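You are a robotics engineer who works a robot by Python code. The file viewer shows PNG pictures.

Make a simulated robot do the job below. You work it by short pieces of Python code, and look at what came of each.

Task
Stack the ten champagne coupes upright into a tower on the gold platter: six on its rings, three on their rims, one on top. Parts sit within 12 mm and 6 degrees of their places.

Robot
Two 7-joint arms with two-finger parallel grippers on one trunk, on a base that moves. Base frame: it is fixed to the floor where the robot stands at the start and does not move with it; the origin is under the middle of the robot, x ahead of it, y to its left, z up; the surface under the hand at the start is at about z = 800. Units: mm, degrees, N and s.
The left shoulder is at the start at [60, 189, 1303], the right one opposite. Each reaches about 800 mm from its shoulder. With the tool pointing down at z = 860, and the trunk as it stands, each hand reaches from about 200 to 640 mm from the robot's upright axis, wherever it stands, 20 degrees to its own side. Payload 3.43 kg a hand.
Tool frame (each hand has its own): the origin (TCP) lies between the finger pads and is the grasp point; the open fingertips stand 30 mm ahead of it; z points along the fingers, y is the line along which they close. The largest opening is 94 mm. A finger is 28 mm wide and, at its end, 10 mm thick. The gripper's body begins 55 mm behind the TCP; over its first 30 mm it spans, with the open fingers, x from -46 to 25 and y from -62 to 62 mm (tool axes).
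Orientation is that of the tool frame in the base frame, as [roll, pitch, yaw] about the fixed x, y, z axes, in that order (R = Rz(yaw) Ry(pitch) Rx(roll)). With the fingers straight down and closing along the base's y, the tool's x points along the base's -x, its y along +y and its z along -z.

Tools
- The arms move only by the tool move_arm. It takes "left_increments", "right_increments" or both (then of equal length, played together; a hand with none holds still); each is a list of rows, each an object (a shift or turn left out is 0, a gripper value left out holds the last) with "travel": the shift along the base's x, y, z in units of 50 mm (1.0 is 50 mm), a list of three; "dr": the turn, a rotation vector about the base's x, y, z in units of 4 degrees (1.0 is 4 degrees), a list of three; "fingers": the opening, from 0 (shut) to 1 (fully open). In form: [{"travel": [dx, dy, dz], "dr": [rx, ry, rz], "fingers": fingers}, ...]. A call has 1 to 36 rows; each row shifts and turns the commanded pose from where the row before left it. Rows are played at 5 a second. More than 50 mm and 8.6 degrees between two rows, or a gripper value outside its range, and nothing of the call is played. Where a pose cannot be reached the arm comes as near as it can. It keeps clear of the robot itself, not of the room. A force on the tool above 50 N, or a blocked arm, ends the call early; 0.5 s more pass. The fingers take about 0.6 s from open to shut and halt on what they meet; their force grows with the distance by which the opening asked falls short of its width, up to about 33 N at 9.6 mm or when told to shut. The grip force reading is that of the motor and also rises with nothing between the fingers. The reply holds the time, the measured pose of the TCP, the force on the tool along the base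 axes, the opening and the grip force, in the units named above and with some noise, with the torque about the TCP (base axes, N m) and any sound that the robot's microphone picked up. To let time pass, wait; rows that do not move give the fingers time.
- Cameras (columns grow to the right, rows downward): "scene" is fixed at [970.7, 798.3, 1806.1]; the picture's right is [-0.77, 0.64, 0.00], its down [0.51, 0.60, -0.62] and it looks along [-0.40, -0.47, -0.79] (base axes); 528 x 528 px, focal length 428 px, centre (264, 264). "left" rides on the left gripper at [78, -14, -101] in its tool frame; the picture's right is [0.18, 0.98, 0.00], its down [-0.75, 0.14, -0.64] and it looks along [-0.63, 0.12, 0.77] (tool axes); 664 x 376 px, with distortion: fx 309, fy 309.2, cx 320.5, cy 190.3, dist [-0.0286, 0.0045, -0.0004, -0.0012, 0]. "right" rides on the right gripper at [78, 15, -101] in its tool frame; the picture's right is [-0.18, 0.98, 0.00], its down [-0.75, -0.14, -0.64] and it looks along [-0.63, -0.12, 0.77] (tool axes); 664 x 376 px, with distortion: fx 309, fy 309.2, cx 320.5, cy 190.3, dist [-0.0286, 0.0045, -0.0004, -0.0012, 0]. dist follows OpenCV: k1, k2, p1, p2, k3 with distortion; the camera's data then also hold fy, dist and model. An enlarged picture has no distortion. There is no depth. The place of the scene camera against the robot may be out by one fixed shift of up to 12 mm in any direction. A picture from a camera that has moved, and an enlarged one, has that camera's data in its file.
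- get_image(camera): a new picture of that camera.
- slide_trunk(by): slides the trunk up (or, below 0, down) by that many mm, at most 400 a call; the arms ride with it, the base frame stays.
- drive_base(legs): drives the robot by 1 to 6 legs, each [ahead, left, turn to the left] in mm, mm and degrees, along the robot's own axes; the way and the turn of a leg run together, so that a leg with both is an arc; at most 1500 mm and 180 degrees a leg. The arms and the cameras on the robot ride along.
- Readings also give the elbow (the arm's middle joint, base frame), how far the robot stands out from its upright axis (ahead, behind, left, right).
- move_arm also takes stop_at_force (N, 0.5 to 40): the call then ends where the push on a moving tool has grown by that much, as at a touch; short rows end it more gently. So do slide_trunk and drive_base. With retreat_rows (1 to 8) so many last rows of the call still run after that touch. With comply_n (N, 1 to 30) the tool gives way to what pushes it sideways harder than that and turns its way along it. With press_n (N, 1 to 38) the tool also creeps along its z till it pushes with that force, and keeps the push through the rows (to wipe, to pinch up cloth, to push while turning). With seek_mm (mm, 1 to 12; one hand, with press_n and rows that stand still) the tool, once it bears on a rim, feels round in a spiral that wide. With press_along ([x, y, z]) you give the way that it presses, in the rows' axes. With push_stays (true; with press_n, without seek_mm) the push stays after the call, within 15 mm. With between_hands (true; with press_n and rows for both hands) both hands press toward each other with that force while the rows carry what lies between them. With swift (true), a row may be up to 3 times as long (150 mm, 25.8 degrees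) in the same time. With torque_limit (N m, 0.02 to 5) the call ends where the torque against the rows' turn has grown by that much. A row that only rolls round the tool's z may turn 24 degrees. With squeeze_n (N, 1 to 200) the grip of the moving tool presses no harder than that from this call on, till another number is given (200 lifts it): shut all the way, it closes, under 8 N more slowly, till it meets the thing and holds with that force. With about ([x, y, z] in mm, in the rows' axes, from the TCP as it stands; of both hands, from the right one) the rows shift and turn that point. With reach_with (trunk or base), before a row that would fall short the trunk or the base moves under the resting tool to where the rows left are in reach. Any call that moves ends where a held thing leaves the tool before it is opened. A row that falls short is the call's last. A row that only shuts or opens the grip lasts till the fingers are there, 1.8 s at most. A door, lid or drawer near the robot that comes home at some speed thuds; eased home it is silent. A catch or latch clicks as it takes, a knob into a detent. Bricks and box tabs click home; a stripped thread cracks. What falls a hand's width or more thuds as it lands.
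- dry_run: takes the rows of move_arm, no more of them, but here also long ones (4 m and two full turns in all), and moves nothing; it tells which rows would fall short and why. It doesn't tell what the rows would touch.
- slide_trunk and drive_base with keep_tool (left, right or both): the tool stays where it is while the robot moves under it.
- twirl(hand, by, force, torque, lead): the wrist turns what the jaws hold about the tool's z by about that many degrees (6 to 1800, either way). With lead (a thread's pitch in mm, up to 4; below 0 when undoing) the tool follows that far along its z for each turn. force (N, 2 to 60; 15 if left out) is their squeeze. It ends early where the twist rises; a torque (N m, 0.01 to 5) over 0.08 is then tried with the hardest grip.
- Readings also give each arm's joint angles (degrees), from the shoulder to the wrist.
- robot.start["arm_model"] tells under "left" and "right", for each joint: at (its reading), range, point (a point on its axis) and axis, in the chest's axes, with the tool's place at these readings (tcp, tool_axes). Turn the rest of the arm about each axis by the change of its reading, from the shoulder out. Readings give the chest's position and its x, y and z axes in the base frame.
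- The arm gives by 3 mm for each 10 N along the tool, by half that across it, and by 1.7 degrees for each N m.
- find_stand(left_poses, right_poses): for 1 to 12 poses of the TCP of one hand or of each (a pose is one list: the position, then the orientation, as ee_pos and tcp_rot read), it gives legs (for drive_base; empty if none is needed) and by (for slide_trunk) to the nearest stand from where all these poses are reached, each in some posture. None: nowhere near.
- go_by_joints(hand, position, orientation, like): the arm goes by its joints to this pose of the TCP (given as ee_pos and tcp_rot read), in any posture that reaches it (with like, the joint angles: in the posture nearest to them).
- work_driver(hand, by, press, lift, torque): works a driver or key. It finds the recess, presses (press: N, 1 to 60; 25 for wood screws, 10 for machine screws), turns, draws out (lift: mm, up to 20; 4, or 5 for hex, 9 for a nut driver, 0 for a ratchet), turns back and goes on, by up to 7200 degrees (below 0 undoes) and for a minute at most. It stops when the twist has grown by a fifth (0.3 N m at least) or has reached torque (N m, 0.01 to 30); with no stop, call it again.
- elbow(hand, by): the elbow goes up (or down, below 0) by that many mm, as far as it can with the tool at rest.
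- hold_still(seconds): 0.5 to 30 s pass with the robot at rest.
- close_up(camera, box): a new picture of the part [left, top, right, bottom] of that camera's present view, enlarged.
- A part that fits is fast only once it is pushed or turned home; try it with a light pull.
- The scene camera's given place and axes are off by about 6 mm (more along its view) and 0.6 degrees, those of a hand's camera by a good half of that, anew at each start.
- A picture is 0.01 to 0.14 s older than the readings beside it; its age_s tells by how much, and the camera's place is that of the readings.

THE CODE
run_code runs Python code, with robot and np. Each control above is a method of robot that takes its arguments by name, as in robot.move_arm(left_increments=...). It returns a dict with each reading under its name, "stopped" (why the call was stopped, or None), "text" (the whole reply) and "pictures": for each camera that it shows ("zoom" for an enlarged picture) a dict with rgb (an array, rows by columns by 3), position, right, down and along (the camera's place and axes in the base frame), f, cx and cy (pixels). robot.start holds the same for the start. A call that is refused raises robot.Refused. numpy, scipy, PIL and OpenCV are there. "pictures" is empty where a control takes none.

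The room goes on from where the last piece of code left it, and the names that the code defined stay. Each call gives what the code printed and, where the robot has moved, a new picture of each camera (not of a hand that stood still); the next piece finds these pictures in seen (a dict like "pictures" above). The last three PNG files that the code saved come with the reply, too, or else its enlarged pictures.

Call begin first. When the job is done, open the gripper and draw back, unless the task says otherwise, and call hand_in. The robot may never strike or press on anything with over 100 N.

Request:
begin()

```text
The code runs in /workdir/runs/start0.
time_s: 0.0
left_ee_pos: [236.0, 500.9, 1086.1]
left_tcp_rot: [-180.0, -0.1, 180.0]
left_wrist_force: [0.7, 0.4, -0.3]
left_moment: [-0.02, 0.01, -0.01]
left_grip_width: 94.0
left_finger_force: 0.1
left_joint angles: [60.7, 23.7, 27.4, 103.3, 0.0, 25.6, -60.7]
left_elbow: [162.7, 371.4, 1520.5]
right_ee_pos: [383.4, -340.6, 1058.4]
right_tcp_rot: [-179.9, 0.1, -180.0]
right_wrist_force: [-0.3, -0.3, -0.8]
right_moment: [-0.01, 0.0, 0.01]
right_grip_width: 93.8
right_finger_force: 0.1
right_joint angles: [25.3, 28.9, 26.5, 103.4, -0.2, 21.0, -25.1]
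right_elbow: [263.3, -287.2, 1502.6]
trunk travel left (down, up): [-875.0, 115.0]
robot x, y, heading: [0.8, -0.9, -0.1]
stands out: [436.0, 230.0, 563.0, 403.0]
chest position: [1.2, 1.1, 1302.4]
chest axes: [[1.0, 0.0, -0.0011], [0.0, 1.0, -0.0005], [0.0011, 0.0005, 1.0]]
at 0 s; pictures: scene, right, left
```

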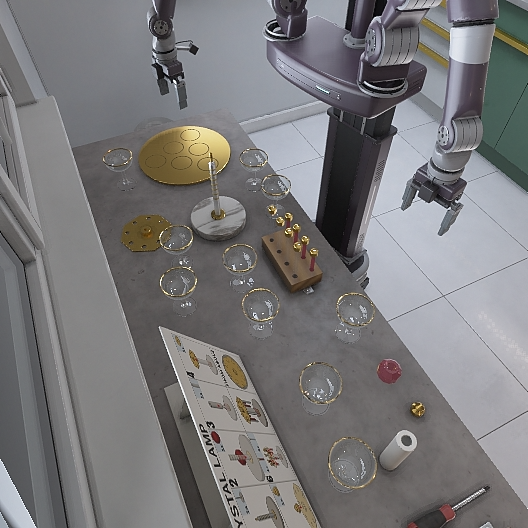

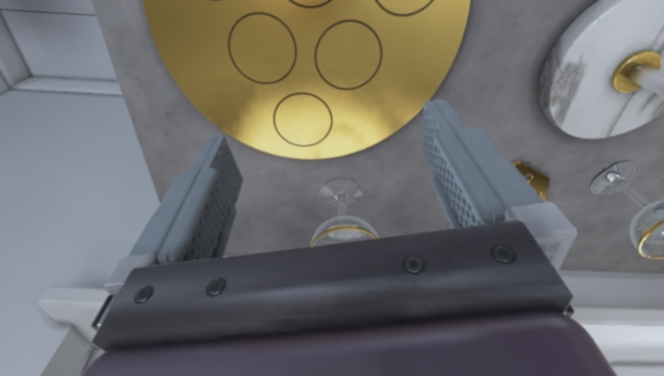

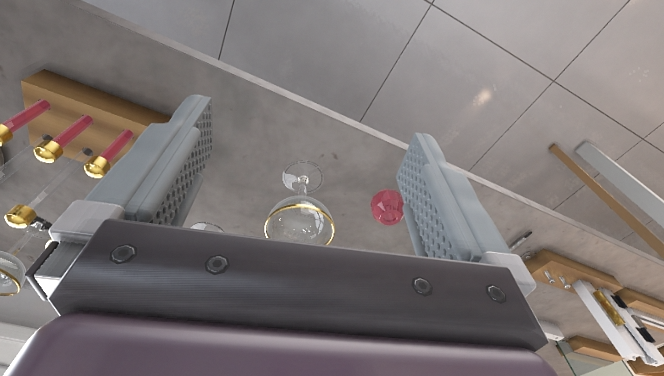

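```python
from PIL import Image
import cv2, json
s=robot.start
for k,v in s.items():
    if k not in('pictures','text'): print(k,v)
for c,p in s['pictures'].items():
    print(c,{k:v for k,v in p.items() if k!='rgb'})
z=robot.close_up(camera='scene',box=[90,100,310,320])
z2=robot.close_up(camera='scene',box=[130,200,400,470])
z3=robot.close_up(camera='scene',box=[264,264,528,528])
print(z['pictures']['zoom']['rgb'].shape)
```

```text
stopped None
time_s 0.0
left_ee_pos [236.0, 500.9, 1086.1]
left_tcp_rot [-180.0, -0.1, 180.0]
left_wrist_force [0.7, 0.4, -0.3]
left_moment [-0.02, 0.01, -0.01]
left_grip_width 94.0
left_finger_force 0.1
left_joint angles [60.7, 23.7, 27.4, 103.3, 0.0, 25.6, -60.7]
left_elbow [162.7, 371.4, 1520.5]
right_ee_pos [383.4, -340.6, 1058.4]
right_tcp_rot [-179.9, 0.1, -180.0]
right_wrist_force [-0.3, -0.3, -0.8]
right_moment [-0.01, 0.0, 0.01]
right_grip_width 93.8
right_finger_force 0.1
right_joint angles [25.3, 28.9, 26.5, 103.4, -0.2, 21.0, -25.1]
right_elbow [263.3, -287.2, 1502.6]
trunk travel left (down, up) [-875.0, 115.0]
robot x, y, heading [0.8, -0.9, -0.1]
stands out [436.0, 230.0, 563.0, 403.0]
chest position [1.2, 1.1, 1302.4]
chest axes [[1.0, 0.0, -0.0011], [0.0, 1.0, -0.0005], [0.0011, 0.0005, 1.0]]
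arm_model {'left': {'at': [60.68, 23.74, 27.36, 103.32, 0.0, 25.58, -60.68], 'range': [[-129.0, 129.0], [-18.0, 155.0], [-26.0, 95.0], [2.0, 147.0], [-164.0, 164.0], [-115.0, 55.0], [-172.0, 172.0]], 'point': [[58.7, 188.3, -99.4], [58.6, 188.2, 0.6], [89.7, 243.9, 145.9], [160.8, 370.6, 218.8], [194.5, 430.5, 155.7], [233.5, 499.8, -10.1], [233.6, 499.8, -80.1]], 'axis': [[-0.0011, -0.0005, 1.0], [-0.8719, 0.4897, -0.0007], [-0.8719, 0.4897, -0.0007], [-0.8719, 0.4897, -0.0007], [-0.2124, -0.3768, 0.9016], [-0.8719, 0.4897, -0.0007], [-0.0011, -0.0005, 1.0]], 'slides': [False, False, False, False, False, False, False], 'tcp': [233.8, 499.9, -215.1], 'tool_axes': [[-1.0, 0.0, -0.0011], [0.0, 1.0, 0.0005], [0.0011, 0.0005, -1.0]]}, 'right': {'at': [25.26, 28.89, 26.53, 103.42, -0.15, 21.02, -25.1], 'range': [[-129.0, 129.0], [-18.0, 155.0], [-26.0, 95.0], [2.0, 147.0], [-164.0, 164.0], [-115.0, 55.0], [-172.0, 172.0]], 'point': [[58.7, -189.4, -99.6], [58.6, -189.4, 0.4], [127.8, -222.2, 139.4], [263.7, -286.4, 201.1], [321.3, -313.5, 133.0], [381.5, -341.8, -38.5], [381.7, -341.9, -108.5]], 'axis': [[0.0011, 0.0005, -1.0], [0.4267, 0.9044, 0.0009], [0.4267, 0.9044, 0.0009], [0.4267, 0.9044, 0.0009], [0.3275, -0.1536, -0.9323], [0.4244, 0.9055, -0.0001], [0.0028, -0.0014, -1.0]], 'slides': [False, False, False, False, False, False, False], 'tcp': [382.1, -342.1, -243.5], 'tool_axes': [[-1.0, 0.0002, -0.0028], [0.0002, 1.0, -0.0014], [0.0028, -0.0014, -1.0]]}}
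scene {'position': array([ 970.7,  798.3, 1806.1]), 'right': array([-0.7666,  0.6422,  0.    ]), 'down': array([ 0.5051,  0.6029, -0.6175]), 'along': array([-0.3966, -0.4734, -0.7865]), 'f': 428.2, 'cx': 264.0, 'cy': 264.0, 'age_s': 0.056}
right {'position': array([ 305.6, -324.7, 1158.9]), 'right': array([ 0.1847,  0.9828, -0.0023]), 'down': array([ 0.7523, -0.1399,  0.6438]), 'along': array([ 0.6324, -0.1206, -0.7652]), 'f': 309.0, 'cx': 320.5, 'cy': 190.3, 'fy': 309.2, 'dist': array([-0.0286,  0.0045, -0.0004, -0.0012,  0.    ]), 'model': 'radial', 'age_s': 0.047}
left {'position': array([ 158.1,  485.6, 1186.2]), 'right': array([-0.1837,  0.983 , -0.0021]), 'down': array([0.754 , 0.1422, 0.6413]), 'along': array([ 0.6307,  0.1162, -0.7673]), 'f': 309.0, 'cx': 320.5, 'cy': 190.3, 'fy': 309.2, 'dist': array([-0.0286,  0.0045, -0.0004, -0.0012,  0.    ]), 'model': 'radial', 'age_s': 0.041}
(528, 528, 3)
at 0 s; pictures: 002_zoom.png, 003_zoom.png, 004_zoom.png
```

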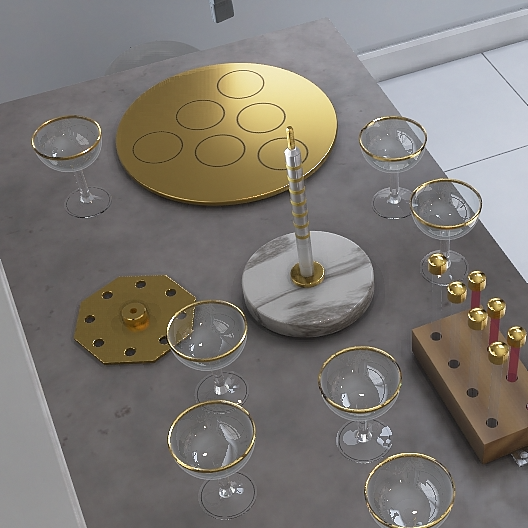

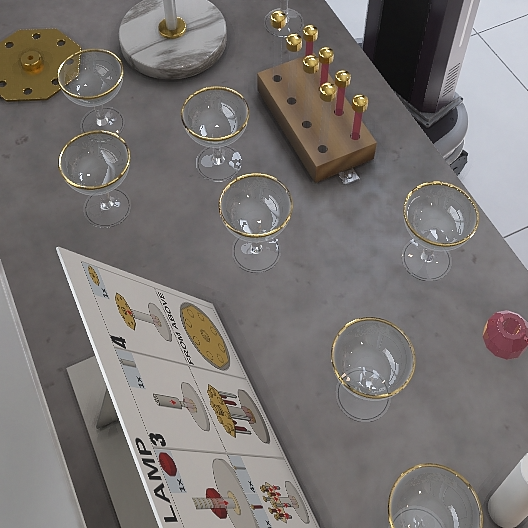

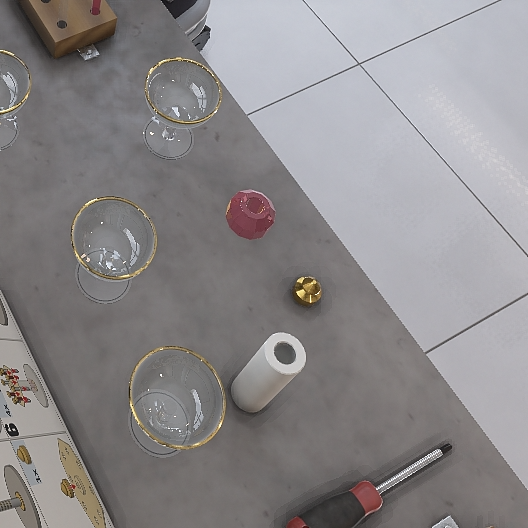

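```python
from scipy.spatial.transform import Rotation as Rot
from scipy.optimize import least_squares
def ray(p,u,v):
    if 'dist' in p and p.get('dist') is not None:
        K=np.array([[p['f'],0,p['cx']],[0,p.get('fy',p['f']),p['cy']],[0,0,1]])
        x,y=cv2.undistortPoints(np.array([[[u,v]]],float),K,np.array(p['dist'],float))[0,0]
    else:
        x=(u-p['cx'])/p['f']; y=(v-p['cy'])/p.get('fy',p['f'])
    d=np.array(p['along'])+x*np.array(p['right'])+y*np.array(p['down'])
    return d/np.linalg.norm(d)
def onz(p,u,v,z):
    d=ray(p,u,v); o=np.array(p['position']); return o+d*(z-o[2])/d[2]
def proj(p,P):
    P=np.atleast_2d(np.array(P,float))-np.array(p['position'])
    zz=P@np.array(p['along']); x=P@np.array(p['right'])/zz; y=P@np.array(p['down'])/zz
    if 'dist' in p and p.get('dist') is not None:
        k1,k2,p1,p2,k3=p['dist']; r2=x*x+y*y; c=1+k1*r2+k2*r2**2+k3*r2**3
        x,y=x*c+2*p1*x*y+p2*(r2+2*x*x), y*c+p1*(r2+2*y*y)+2*p2*x*y
    return np.stack([p['cx']+p['f']*x,p['cy']+p.get('fy',p['f'])*y],1)
Z1=z['pictures']['zoom'];Z2=z2['pictures']['zoom'];Z3=z3['pictures']['zoom']
print({k:v for k,v in Z1.items() if k!='rgb'})
L=[('A',Z1,(67,137),(87,202)),('B',Z1,(393,138),(394,203)),('C',Z1,(446,204),(443,268)),('D',Z1,(206,330),(221,390)),('E',Z1,(360,378),(363,441)),('F',Z1,(213,436),(228,496)),
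('G',Z2,(256,205),(256,251)),('H',Z2,(441,214),(427,259)),('I',Z2,(373,358),(363,394)),('J',Z3,(177,397),(160,424))]
for n,p,r,f in L:
    F=onz(p,*f,802)
    # height
    d=ray(p,*r);o=p['position']
    t=((F-o)[:2]@d[:2])/(d[:2]@d[:2])
    print(n,F.round(),(o+t*d).round(), onz(p,*r,900).round())
for r in [(241,84),(200,115),(261,117),(158,148),(220,151),(283,155)]:
    print(onz(Z1,*r,806).round())
print(onz(Z1,32,137,900),onz(Z1,102,137,900))
print(onz(Z1,65,202,802),onz(Z1,110,202,802))
print('lamp',onz(Z1,308,275,825))
print('edge',[onz(s['pictures']['scene'],*q,800).round() for q in [(72,148),(226,108),(400,360),(528,520),(165,430)]])
za=robot.close_up(camera='scene',box=[88,135,148,195])
zb=robot.close_up(camera='scene',box=[226,135,306,215])
zc=robot.close_up(camera='left',box=[240,140,360,260])
```

```text
{'position': array([ 970.7,  798.3, 1806.1]), 'right': array([-0.7666,  0.6422,  0.    ]), 'down': array([ 0.5051,  0.6029, -0.6175]), 'along': array([-0.3966, -0.4734, -0.7865]), 'f': 1027.6, 'cx': 417.6, 'cy': 393.6, 'age_s': 0.056}
A [ 606. -387.  802.] [ 604. -386.  918.] [ 596. -410.  900.]
B [264. -98. 802.] [264. -98. 918.] [ 249. -116.  900.]
C [297.  48. 802.] [295.  49. 917.] [282.  35. 900.]
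D [648.  32. 802.] [649.  32. 914.] [644.  20. 900.]
E [561. 207. 802.] [560. 208. 922.] [549. 194. 900.]
F [728. 169. 802.] [727. 169. 920.] [722. 155. 900.]
G [611. 356. 802.] [610. 356. 918.] [603. 348. 900.]
H [441. 514. 802.] [441. 514. 916.] [432. 509. 900.]
I [637. 592. 802.] [637. 593. 912.] [632. 590. 900.]
J [704. 748. 802.] [704. 748. 916.] [700. 747. 900.]
[ 276. -477.  806.]
[ 371. -450.  806.]
[ 300. -384.  806.]
[ 464. -422.  806.]
[ 396. -356.  806.]
[ 328. -286.  806.]
[ 633.84793649 -441.15396198  900.        ] [ 559.01512102 -378.46464018  900.        ]
[ 630.09766629 -407.41746476  802.        ] [ 579.88934788 -365.35670024  802.        ]
lamp [458.86437523 -40.47899603 825.        ]
edge [array([ 662., -704.,  800.]), array([  52., -546.,  800.]), array([398., 652., 800.]), array([ 477., 1045.,  800.]), array([948., 418., 800.])]
at 0 s; pictures: 005_zoom.png, 006_zoom.png, 007_zoom.png
```

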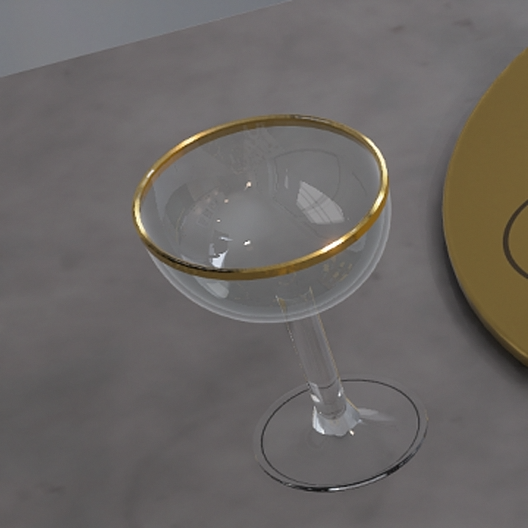

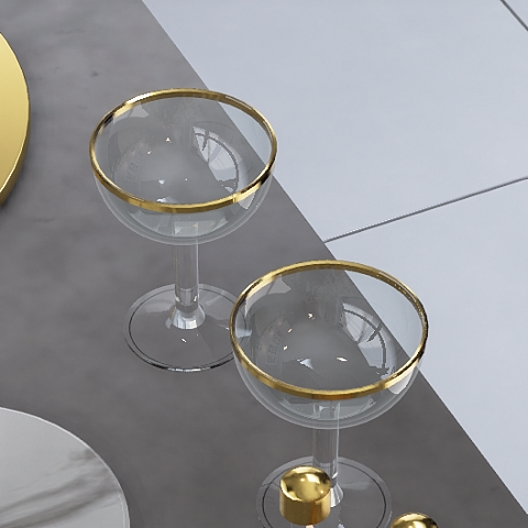

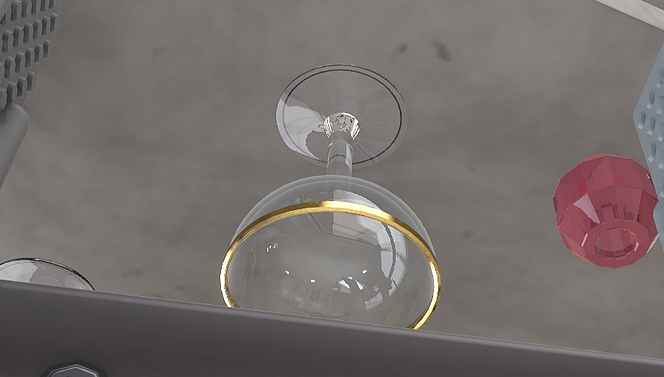

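```python
AM=s['arm_model']
def fk(side,q,all=False):
    m=AM[side]; R=np.eye(3); t=np.zeros(3); pts=[]
    for i in range(7):
        a=np.array(m['axis'][i]);a/=np.linalg.norm(a); p=np.array(m['point'][i])
        pts.append(R@p+t)
        Ri=Rot.from_rotvec(a*np.radians(q[i]-m['at'][i])).as_matrix()
        t=R@(p-Ri@p)+t; R=R@Ri
    P=R@np.array(m['tcp'])+t; T=R@np.array(m['tool_axes']).T
    return (P,T,np.array(pts)) if all else (P,T)
def ik(side,P,T,q0,w=0.02):
    lo,hi=np.array(AM[side]['range']).T
    q0=np.clip(q0,lo+2.1,hi-2.1)
    def f(q):
        p,t=fk(side,q)
        return np.r_[p-P,np.degrees(Rot.from_matrix(t@T.T).as_rotvec())*3,w*(q-q0)]
    r=least_squares(f,q0,bounds=(lo+2,hi-2))
    return r.x,np.linalg.norm(r.fun[:6])
def toolR(yaw,tilt):
    y=np.radians(yaw);t=np.radians(tilt)
    zz=np.array([np.cos(y)*np.cos(t),np.sin(y)*np.cos(t),-np.sin(t)])
    xx=np.array([np.cos(y)*np.sin(t),np.sin(y)*np.sin(t),np.cos(t)])
    return np.stack([xx,np.cross(zz,xx),zz],1)
def rpy(T): return Rot.from_matrix(T).as_euler('xyz',degrees=True)
def Rm(e): return Rot.from_euler('xyz',e,degrees=True).as_matrix()
print(fk('left',np.zeros(7),True))
for dz in (-460,-300,-150):
  for d in (450,600,750):
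    for yaw in (-45,-20,0,20,45):
        out=[]
        for q0 in ([0,30,30,100,20,-45,150],[0,30,30,100,-20,-45,-150],[0,30,30,100,150,45,20],[0,30,30,100,-150,45,-20]):
            q,e=ik('left',np.array([59+d,188,dz]),toolR(yaw,20),np.array(q0,float))
            if e<2: out.append(q.round().astype(int).tolist())
        print(dz,d,yaw,out)
za=robot.close_up(camera='scene',box=[390,110,510,260])
zb=robot.close_up(camera='scene',box=[120,10,230,120])
zc=robot.close_up(camera='scene',box=[250,150,410,310])
```

```text
(array([ 57.73403918, 187.9040874 , 793.60795591]), array([[ 1.00000000e+00,  2.01390452e-05, -1.10000029e-03],
       [-2.12703919e-05,  9.99999985e-01, -5.28479766e-04],
       [ 1.09998906e-03,  5.28501919e-04,  9.99999985e-01]]), array([[ 5.87000000e+01,  1.88300000e+02, -9.94000000e+01],
       [ 5.85513020e+01,  1.88216797e+02,  5.99954831e-01],
       [ 5.84313562e+01,  1.88193682e+02,  1.59287620e+02],
       [ 9.29119019e+01,  1.88113516e+02,  3.18138479e+02],
       [ 5.81532436e+01,  1.88063509e+02,  4.04724524e+02],
       [ 5.79917857e+01,  1.88017118e+02,  5.88607916e+02],
       [ 5.79340386e+01,  1.87942931e+02,  6.58607924e+02]]))
-460 450 -45 [[23, 92, 37, 42, -72, -67, -170]]
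-460 450 -20 [[14, 81, 80, 4, -38, -58, -170]]
-460 450 0 []
-460 450 20 [[-14, 81, 80, 4, 38, -58, 170]]
-460 450 45 [[-24, 92, 37, 42, 72, -67, 170]]
-460 600 -45 []
-460 600 -20 [[9, 113, 5, 36, -38, -48, -163], [9, 113, 4, 36, 142, 48, 17]]
-460 600 0 []
-460 600 20 [[-9, 113, 4, 36, 38, -48, 163], [-9, 113, 4, 36, -142, 48, -17]]
-460 600 45 []
-460 750 -45 []
-460 750 -20 []
-460 750 0 []
-460 750 20 []
-460 750 45 []
-300 450 -45 [[23, 48, 57, 65, -72, -67, -170]]
-300 450 -20 []
-300 450 0 []
-300 450 20 []
-300 450 45 [[-24, 48, 57, 65, 72, -67, 170]]
-300 600 -45 [[16, 81, 12, 56, -76, -58, -148], [16, 73, 38, 31, -80, -57, -139]]
-300 600 -20 [[9, 69, 25, 68, -34, -54, -169], [9, 67, 30, 64, 145, 53, 12]]
-300 600 0 []
-300 600 20 [[-9, 69, 25, 68, 34, -54, 169], [-9, 67, 30, 64, -145, 53, -12]]
-300 600 45 [[-16, 81, 12, 56, 76, -58, 148], [-16, 73, 38, 31, 81, -57, 139]]
-300 750 -45 []
-300 750 -20 []
-300 750 0 []
-300 750 20 []
-300 750 45 []
-150 450 -45 [[23, 32, 32, 102, -74, -65, -165]]
-150 450 -20 [[14, 4, 69, 92, -38, -58, -170], [14, -6, 83, 82, 139, 53, 15]]
-150 450 0 []
-150 450 20 [[-14, 4, 69, 92, 38, -58, 170], [-14, -5, 83, 82, -139, 53, -15]]
-150 450 45 [[-23, 32, 32, 102, 74, -65, 165]]
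-150 600 -45 [[16, 55, 15, 72, -80, -57, -140], [16, 43, 45, 47, -85, -56, -132]]
-150 600 -20 [[9, 43, 25, 84, -39, -47, -162], [9, 43, 25, 84, 141, 47, 18]]
-150 600 0 []
-150 600 20 [[-9, 43, 25, 84, 39, -47, 162], [-9, 43, 25, 84, -141, 47, -18]]
-150 600 45 [[-16, 55, 15, 72, 80, -57, 140], [-16, 43, 45, 47, 85, -56, 132]]
-150 750 -45 []
-150 750 -20 [[7, 79, 23, 4, 77, 26, 94], [7, 82, -4, 41, -75, -26, -116], [7, 82, -4, 41, 105, 26, 64], [7, 79, 23, 4, -103, -25, -86]]
-150 750 0 [[0, 69, 36, 5, 24, 0, 156], [0, 69, 36, 4, -24, 0, -155], [0, 69, 36, 4, 156, 0, 25], [0, 69, 36, 5, -156, 0, -24]]
-150 750 20 [[-7, 82, -4, 41, 76, -26, 116], [-7, 79, 23, 4, -77, 26, -94], [-7, 79, 23, 4, 103, -26, 86], [-7, 82, -4, 41, -105, 26, -64]]
-150 750 45 []
at 0 s; pictures: 008_zoom.png, 009_zoom.png, 010_zoom.png
```

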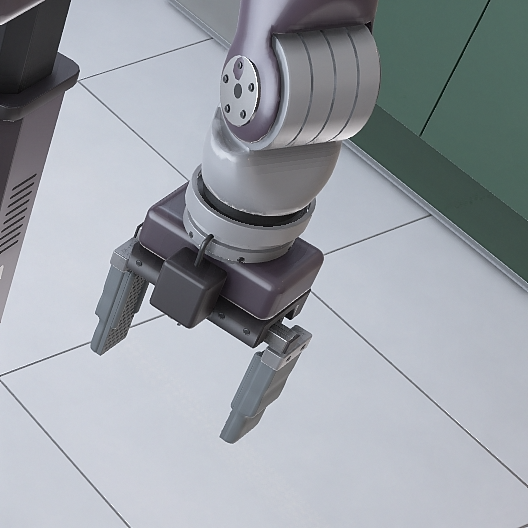

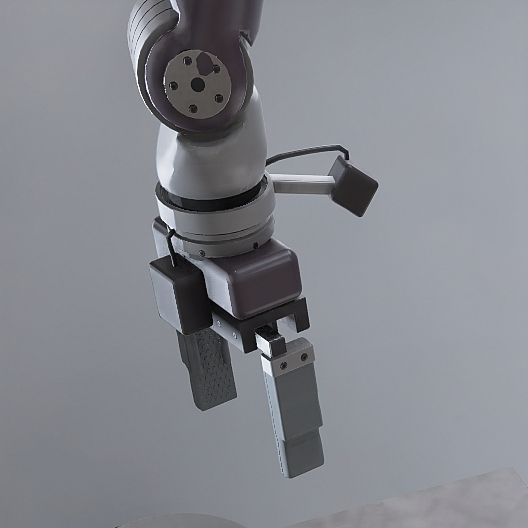

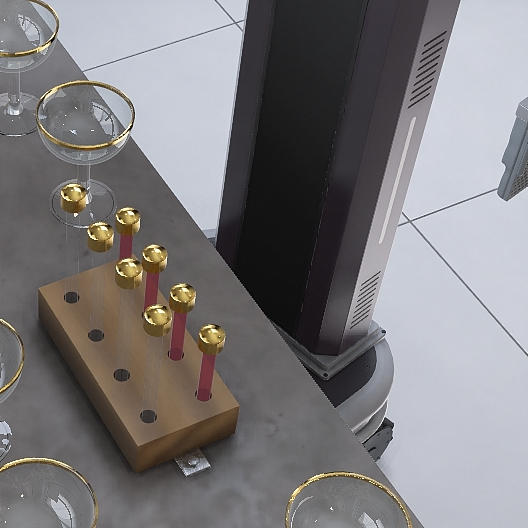

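```python
S0=s['pictures']['scene']
TH=np.radians(-16.1)
U=np.array([np.cos(TH),np.sin(TH),0]);V=np.array([-np.sin(TH),np.cos(TH),0])
def uv(P): P=np.array(P); return np.array([P@U,P@V,P[2]]).round(1)
def xy(u,v,z=0): return u*U+v*V+np.array([0,0,z])
print('wall',[uv(onz(S0,*q,0)) for q in [(246,133),(290,121)]])
print('cab',[uv(onz(S0,*q,0)) for q in [(415,102),(470,147),(528,192)]])
print('edge',[uv(onz(S0,*q,800)) for q in [(72,148),(226,108),(400,360),(528,520),(165,430)]])
def upright(p,b,t,zb=800):
    F=onz(p,*b,zb); d=ray(p,*t);o=p['position']
    k=((F-o)[:2]@d[:2])/(d[:2]@d[:2]); return uv(F),uv(o+k*d)
print('tube',upright(Z3,(251,392),(285,354)))
print('ball',uv(onz(Z3,250,214,820)),'nut',uv(onz(Z3,308,290,810)))
print('lamp',upright(Z1,(308,275),(290,127),822))
print('block',[uv(onz(Z2,*q,835)) for q in [(257,73),(316,166),(377,146)]], upright(Z2,(316,183),(316,166)))
print('crystal',upright(Z2,(356,137),(360,100),835))
print('plate',uv(onz(Z1,135,318,805)))
print('card',[uv(onz(S0,*q,800)) for q in [(243,358),(320,520)]],[uv(onz(S0,*q,950)) for q in [(159,327),(235,528)]])
print('screwdriver',[uv(onz(S0,*q,810)) for q in [(490,488),(415,525)]])
za=robot.close_up(camera='scene',box=[380,0,528,200])
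zb=robot.close_up(camera='scene',box=[240,0,440,200])
zc=robot.close_up(camera='scene',box=[130,300,358,528])
```

```text
wall [array([ -221.5, -1387.4,     0. ]), array([ -569.6, -1393. ,     0. ])]
cab [array([-1551.4, -1232. ,     0. ]), array([-1559.4,  -620.9,     0. ]), array([-1582.9,  -118.4,     0. ])]
edge [array([ 831.8, -492.8,  800. ]), array([ 201.5, -509.6,  800. ]), array([201.2, 736.9, 800. ]), array([ 168.5, 1135.9,  800. ]), array([794.6, 664. , 800. ])]
tube (array([361. , 926.1, 800. ]), array([361. , 926. , 942.7]))
ball [252.9 756.3 820. ] nut [240.  860.3 810. ]
lamp (array([451.3,  85.5, 822. ]), array([ 451.8,   85.3, 1063.2]))
block [array([368.3, 241.5, 835. ]), array([362.5, 437.2, 835. ]), array([266.2, 441. , 835. ])] (array([363.2, 442.7, 800. ]), array([365.1, 441.6, 842.2]))
crystal (array([286.3, 414.3, 835. ]), array([287.9, 413.2, 918.7]))
plate [682.   51.4 805. ]
card [array([563.9, 570.5, 800. ]), array([555.2, 964.9, 800. ])] [array([732. , 491.5, 950. ]), array([717.3, 927.1, 950. ])]
screwdriver [array([ 203. , 1058.6,  810. ]), array([ 387.1, 1050.1,  810. ])]
at 0 s; pictures: 011_zoom.png, 012_zoom.png, 013_zoom.png
```

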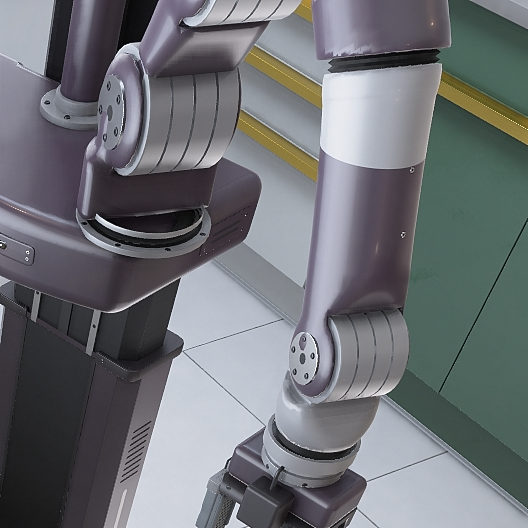

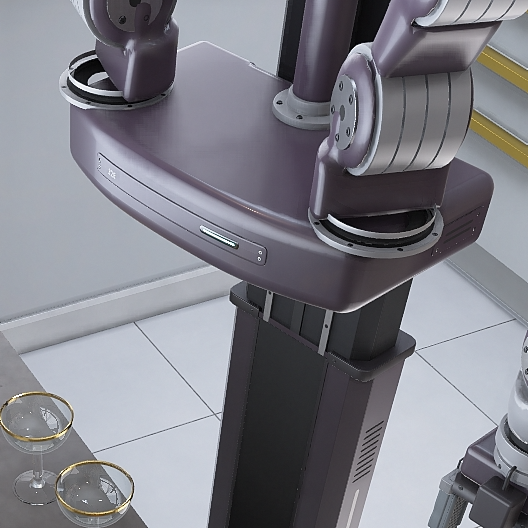

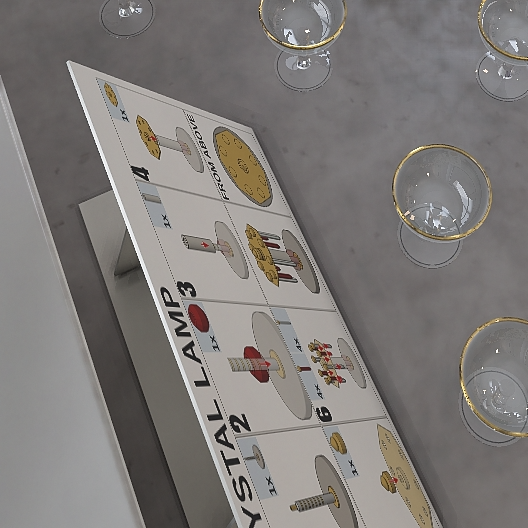

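```python
ST={'r':s}
def upd(r):
    ST['r']=r
    if r.get('stopped'): print('STOPPED:',r['stopped'])
    return r
def pose(side='left',r=None):
    r=r or ST['r']; return np.array(r[side+'_ee_pos'],float),Rm(r[side+'_tcp_rot'])
def base():
    x,y,h=ST['r']['robot x, y, heading']; return uv([x,y,0])[:2],round(h-np.degrees(TH),1)
def drive_to(u,v,hd,**kw):
    x,y,h=ST['r']['robot x, y, heading']
    tgt=xy(u,v)[:2]; d=tgt-np.array([x,y]); dh=(hd+np.degrees(TH)-h+180)%360-180
    c,sn=np.cos(np.radians(h)),np.sin(np.radians(h))
    a=c*d[0]+sn*d[1]; l=-sn*d[0]+c*d[1]
    # arc compensation
    th=np.radians(dh)
    if abs(th)>1e-3:
        M=np.array([[np.sin(th),-(1-np.cos(th))],[1-np.cos(th),np.sin(th)]])/th
        a,l=np.linalg.solve(M,[a,l])
    r=upd(robot.drive_base(legs=[[float(a),float(l),float(dh)]],**kw)); return r
r=upd(robot.slide_trunk(by=60))
r=upd(robot.drive_base(legs=[[-290,80,0],[0,0,-16]]))
print(r['text']); print(base())
def chest(r=None):
    r=r or ST['r']; return np.array(r['chest position']),np.array(r['chest axes']).T
def fkw(side,q):
    c,A=chest(); p,t=fk(side,q); return c+A@p,A@t
for sd in('left','right'):
    p,t=fkw(sd,r[sd+'_joint angles']); print(p.round(1),pose(sd)[0],rpy(t).round(1))
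qpark=[100,5,25,115,0,35,0]
p,t=fkw('right',qpark); print(uv(p),rpy(t))
r=upd(robot.go_by_joints(hand='right',position=p.tolist(),orientation=rpy(t).tolist(),like=qpark)); print(r['text'])
```

```text
time_s: 4.5
left_ee_pos: [78.2, 496.3, 1146.2]
left_tcp_rot: [-179.9, -0.1, 163.9]
left_wrist_force: [0.7, -0.4, 0.9]
left_moment: [-0.01, 0.07, 0.0]
left_grip_width: 94.0
left_finger_force: 0.1
left_joint angles: [60.6, 23.6, 27.5, 103.1, -0.1, 25.8, -60.5]
left_elbow: [-30.4, 391.9, 1578.7]
right_ee_pos: [-14.7, -352.4, 1119.4]
right_tcp_rot: [-179.8, 0.1, 163.8]
right_wrist_force: [0.3, 0.2, 0.1]
right_moment: [-0.01, 0.01, 0.04]
right_grip_width: 93.8
right_finger_force: 0.2
right_joint angles: [25.2, 29.1, 26.0, 103.9, -0.3, 21.0, -24.9]
right_elbow: [-109.9, -267.0, 1564.0]
trunk travel left (down, up): [-934.0, 56.0]
robot x, y, heading: [-284.4, 85.3, -16.1]
stands out: [436.0, 249.0, 563.0, 402.0]
chest position: [-286.7, 81.0, 1362.5]
chest axes: [[0.9605, -0.2782, -0.0007], [0.2782, 0.9605, -0.0008], [0.0009, 0.0006, 1.0]]
(array([-296.9,    3.1]), np.float64(0.0))
[  77.4  496.1 1147.6] [  78.2  496.3 1146.2] [180.   -0.  163.9]
[ -15.7 -353.2 1119.2] [ -14.7 -352.4 1119.4] [-179.9   -0.   163.8]
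[-293.  -493.3 1234.7] [1.79978750e+02 8.15712730e-03 6.38546049e+01]
time_s: 6.8
left_ee_pos: [75.3, 496.3, 1145.7]
left_tcp_rot: [180.0, -0.1, 163.9]
left_wrist_force: [0.2, 0.3, -0.9]
left_moment: [0.03, 0.02, 0.01]
left_grip_width: 94.0
left_finger_force: 0.1
left_joint angles: [60.6, 23.6, 27.5, 103.1, -0.1, 25.8, -60.5]
left_elbow: [-30.4, 391.9, 1578.7]
right_ee_pos: [-419.4, -392.5, 1234.8]
right_tcp_rot: [179.5, -0.1, 64.0]
right_wrist_force: [-1.6, -0.4, 0.6]
right_moment: [0.0, 0.0, 0.0]
right_grip_width: 93.8
right_finger_force: 0.0
right_joint angles: [100.4, 7.2, 21.3, 117.0, 0.8, 34.6, -1.2]
right_elbow: [-339.5, -227.0, 1644.8]
trunk travel left (down, up): [-934.0, 56.0]
robot x, y, heading: [-284.4, 85.3, -16.0]
stands out: [286.0, 249.0, 563.0, 540.0]
chest position: [-288.3, 81.8, 1362.4]
chest axes: [[0.9607, -0.2777, 0.0002], [0.2777, 0.9607, -0.0002], [-0.0001, 0.0002, 1.0]]
at 7 s; pictures: scene, right, left
```

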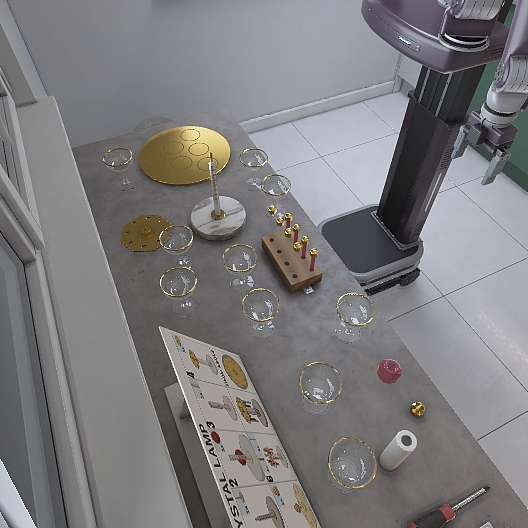

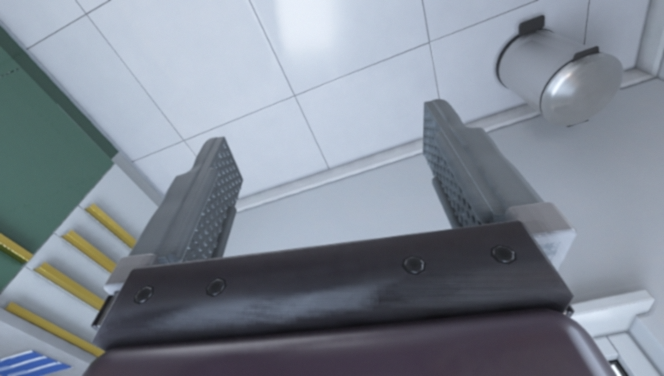

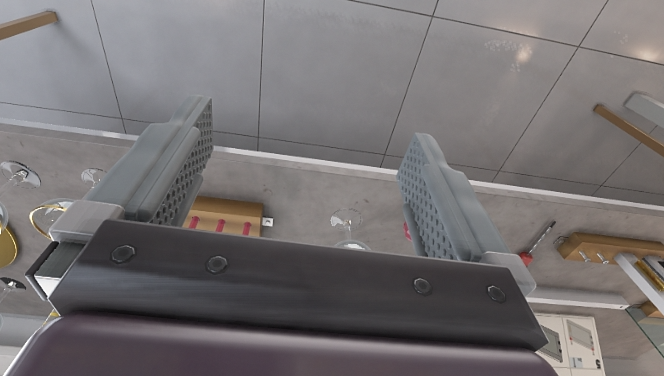

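```python
THd=np.degrees(TH)
def TR(yaw,tilt=25): return toolR(yaw+THd,tilt)
def ikw(side,P,T,q0):
    c,A=chest(); return ik(side,A.T@(P-c),A.T@T,np.array(q0,float))
P=xy(300,260,1190);T=TR(-30)
q,e=ikw('left',P,T,[10,45,25,80,-60,-50,-150]);print(q.round(),e)
r=upd(robot.go_by_joints(hand='left',position=P.tolist(),orientation=rpy(T).tolist(),like=q.tolist())); print(r['text'])
print(P,rpy(T))
for i in range(6):
    r=upd(robot.hold_still(seconds=0.5)); print(r['left_ee_pos'],r['left_tcp_rot'],r['robot x, y, heading'],r['chest position'],r['left_wrist_force'])
```

```text
[  24.   42.   27.   85.  -67.  -52. -154.] 0.0018507360536329685
time_s: 9.4
left_ee_pos: [360.9, 166.2, 1190.9]
left_tcp_rot: [-179.8, -64.9, -46.2]
left_wrist_force: [-0.2, 1.5, 0.1]
left_moment: [0.0, 0.01, 0.0]
left_grip_width: 94.0
left_finger_force: 0.0
left_joint angles: [23.7, 39.3, 29.8, 84.5, -68.2, -51.8, -152.9]
left_elbow: [82.8, 278.8, 1506.8]
right_ee_pos: [-417.0, -393.6, 1233.2]
right_tcp_rot: [179.7, -0.3, 64.2]
right_wrist_force: [-0.2, -0.4, -0.7]
right_moment: [-0.02, 0.0, 0.0]
right_grip_width: 93.8
right_finger_force: 0.1
right_joint angles: [100.2, 7.0, 20.3, 117.3, 0.4, 35.5, -0.8]
right_elbow: [-340.0, -228.3, 1643.5]
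trunk travel left (down, up): [-934.0, 56.0]
robot x, y, heading: [-284.4, 85.3, -16.0]
stands out: [657.0, 249.0, 416.0, 541.0]
chest position: [-288.4, 79.7, 1356.6]
chest axes: [[0.9607, -0.2777, -0.0007], [0.2777, 0.9607, 0.0003], [0.0006, -0.0005, 1.0]]
[ 360.33555611  166.60818409 1190.        ] [180.  -65.  -46.1]
[360.9, 166.2, 1190.8] [-179.8, -64.9, -46.2] [-284.4, 85.3, -16.0] [-288.4, 79.7, 1356.5] [0.4, -0.2, 0.3]
[360.9, 166.2, 1190.8] [-179.8, -64.9, -46.2] [-284.4, 85.3, -16.0] [-288.4, 79.7, 1356.5] [0.6, -0.1, -0.3]
[360.9, 166.2, 1190.8] [-179.8, -64.9, -46.2] [-284.4, 85.3, -16.0] [-288.4, 79.7, 1356.5] [-0.3, 0.3, 0.2]
[360.9, 166.2, 1190.8] [-179.8, -64.9, -46.2] [-284.4, 85.3, -16.0] [-288.4, 79.7, 1356.5] [0.4, -1.0, 0.2]
[360.9, 166.2, 1190.8] [-179.8, -64.9, -46.2] [-284.4, 85.3, -16.0] [-288.4, 79.7, 1356.5] [0.7, -0.4, -0.1]
[360.9, 166.2, 1190.8] [-179.8, -64.9, -46.2] [-284.4, 85.3, -16.0] [-288.4, 79.7, 1356.5] [-0.5, 0.0, 1.4]
at 12 s; pictures: scene, left
```

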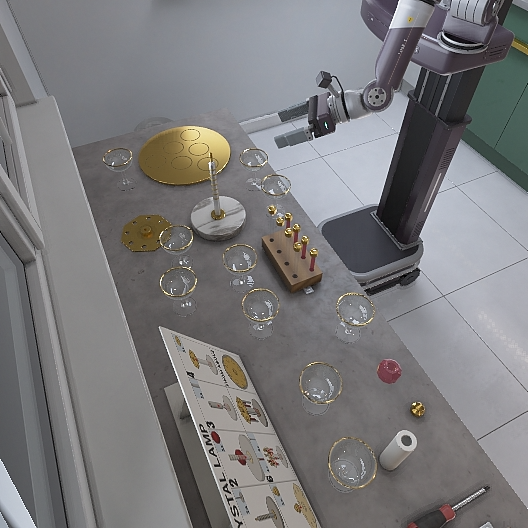

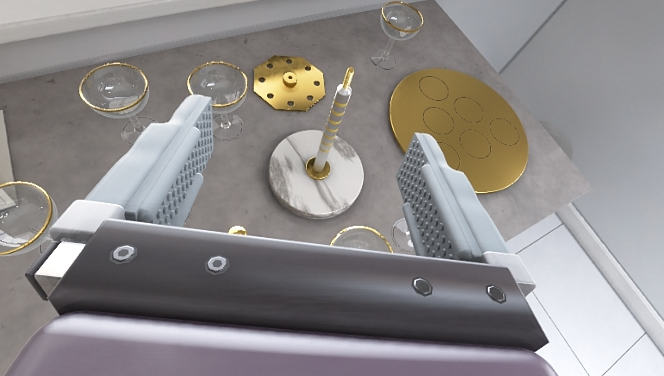

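```python
def rows_to(P0,T0,P1,T1,step=25,astep=4,fingers=None,smooth=True):
    d=P1-P0; rv=np.degrees(Rot.from_matrix(T1@T0.T).as_rotvec())
    n=int(max(1,np.ceil(max(np.linalg.norm(d)/step,np.linalg.norm(rv)/astep))))
    w=np.ones(n)
    if smooth and n>=2: w=np.r_[0.35,0.75,np.ones(max(n-1,0)),0.65,0.25]
    w=w/w.sum()
    rows=[{'travel':(d*k/50).tolist(),'dr':(rv*k/4).tolist()} for k in w]
    if fingers is not None:
        for x in rows: x['fingers']=fingers
    return rows
def move_to(P,T=None,side='left',step=25,astep=4,fingers=None,check=True,**kw):
    P0,T0=pose(side); T=T0 if T is None else T
    rows=rows_to(P0,T0,np.array(P,float),T,step,astep,fingers)
    assert len(rows)<=36,len(rows)
    r=upd(robot.move_arm(**{side+'_increments':rows},**kw))
    p,t=pose(side); e=np.linalg.norm(p-P); a=np.degrees(Rot.from_matrix(t@T.T).magnitude())
    if check and (e>3 or a>1.5): print('  off by',round(e,1),round(a,1))
    return r
VIEWS=[]
def snap(side='left',box=None,tag=''):
    r=robot.get_image(camera=side) if box is None else robot.close_up(camera=side,box=box)
    p=list(r['pictures'].values())[0]; p=dict(p); p['tcp']=pose(side if side!='scene' else 'left'); p['tag']=tag; p['side']=side
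    VIEWS.append(p); return p
snap(tag='s0')
r=drive_to(-180,-520,0); print(base(),uv(pose()[0]))
r=upd(robot.slide_trunk(by=-150)); print(uv(pose()[0]),r['left_joint angles'])
snap(tag='p0')
d=robot.dry_run(left_increments=rows_to(*pose(),xy(400,-280,980),TR(-30))); print(d['text'])
r=robot.close_up(camera='left',box=[150,0,500,198]); print({k:v for k,v in r['pictures']['zoom'].items() if k!='rgb'}, r['pictures']['zoom']['rgb'].shape, list(r.keys()))
```

```text
(array([-183.1, -528.7]), np.float64(-0.1)) [ 416.5 -271.4 1189.3]
[ 415.4 -271.  1041.2] [23.7, 39.1, 30.6, 84.0, -68.0, -51.8, -153.1]
every row is in reach
{'position': array([ 295.2, -322.4, 1154.5]), 'right': array([-0.6533, -0.7387,  0.1655]), 'down': array([-0.727 ,  0.5512, -0.4095]), 'along': array([ 0.2113, -0.3878, -0.8972]), 'f': 575.7, 'cx': 322.2, 'cy': 361.6, 'age_s': 0.055} (377, 664, 3) ['stopped', 'text', '1.86 times; it has an f, cx and cy of its own', 'pictures']
at 18 s; pictures: scene, right, left, 031_zoom.png
```

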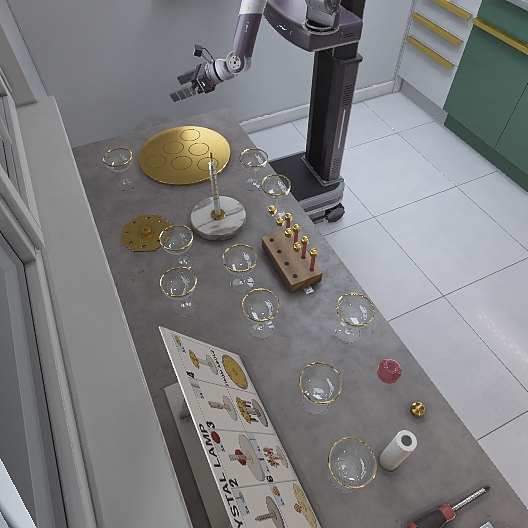

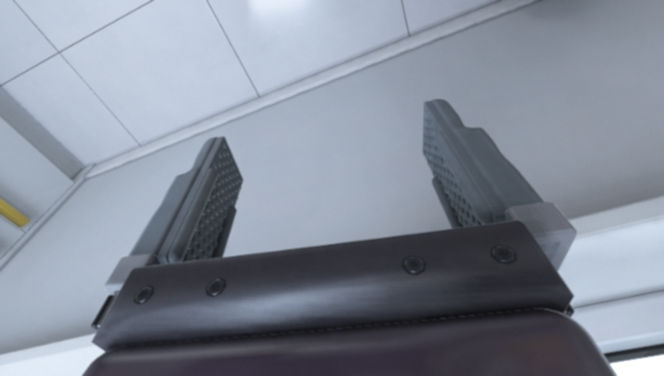

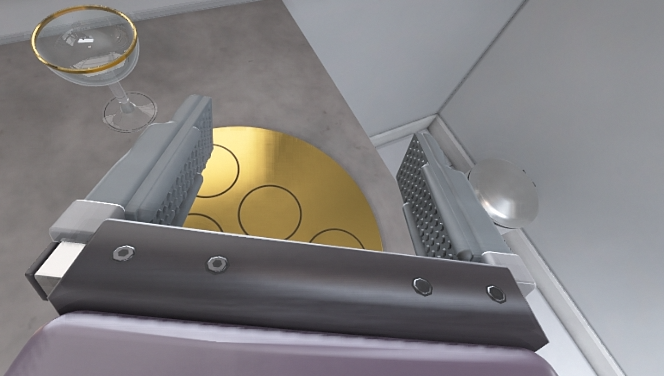

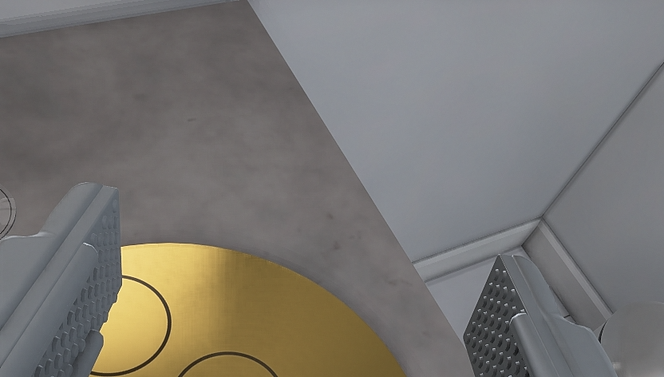

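```python
def ok(P,T,side='left'):
    d=robot.dry_run(**{side+'_increments':rows_to(*pose(side),np.array(P,float),T)})
    g='every row is in reach' in d['text']
    if not g: print('DRY:',d['text'])
    return g
def save(name,img): Image.fromarray(np.asarray(img).astype(np.uint8)).save(name)
def mosaic(imgs,nc=2):
    h=max(i.shape[0] for i in imgs);w=max(i.shape[1] for i in imgs)
    nr=(len(imgs)+nc-1)//nc; M=np.zeros((nr*h,nc*w,3),np.uint8)
    for k,i in enumerate(imgs): M[k//nc*h:k//nc*h+i.shape[0],k%nc*w:k%nc*w+i.shape[1]]=i
    return M
CAL=[]
for (u,v,zz,yw,tl) in [(290,-180,1040,-30,20),(300,-200,930,-30,25),(400,-200,900,-25,25),(480,-130,980,-15,25),(400,-130,1060,-55,25),(330,-230,1000,-25,12)]:
    P=xy(u,v,zz);T=TR(yw,tl)
    if not ok(P,T): continue
    move_to(P,T); upd(robot.hold_still(seconds=0.5)); print(ST['r']['left_joint angles'],ST['r']['chest position'])
    CAL.append(snap(tag='cal'))
save('m.png',mosaic([c['rgb'] for c in CAL]))
```

```text
[46.5, 33.6, 37.6, 92.8, -82.7, -66.9, -163.1] [-322.9, -460.2, 1208.6]
[42.1, 48.9, 41.3, 81.1, -76.2, -63.0, -171.0] [-322.8, -460.3, 1208.6]
[32.2, 63.2, 33.2, 64.1, -67.4, -55.9, -159.6] [-322.4, -460.5, 1208.6]
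[31.7, 63.4, 21.5, 57.1, -70.9, -44.1, -140.0] [-322.2, -460.4, 1208.6]
[41.3, 68.7, 8.0, 47.9, -113.9, -81.1, -124.3] [-322.2, -460.3, 1209.5]
[36.1, 41.3, 43.0, 88.0, -63.0, -74.3, -173.1] [-322.7, -460.6, 1206.7]
at 36 s; pictures: scene, left, m.png
```

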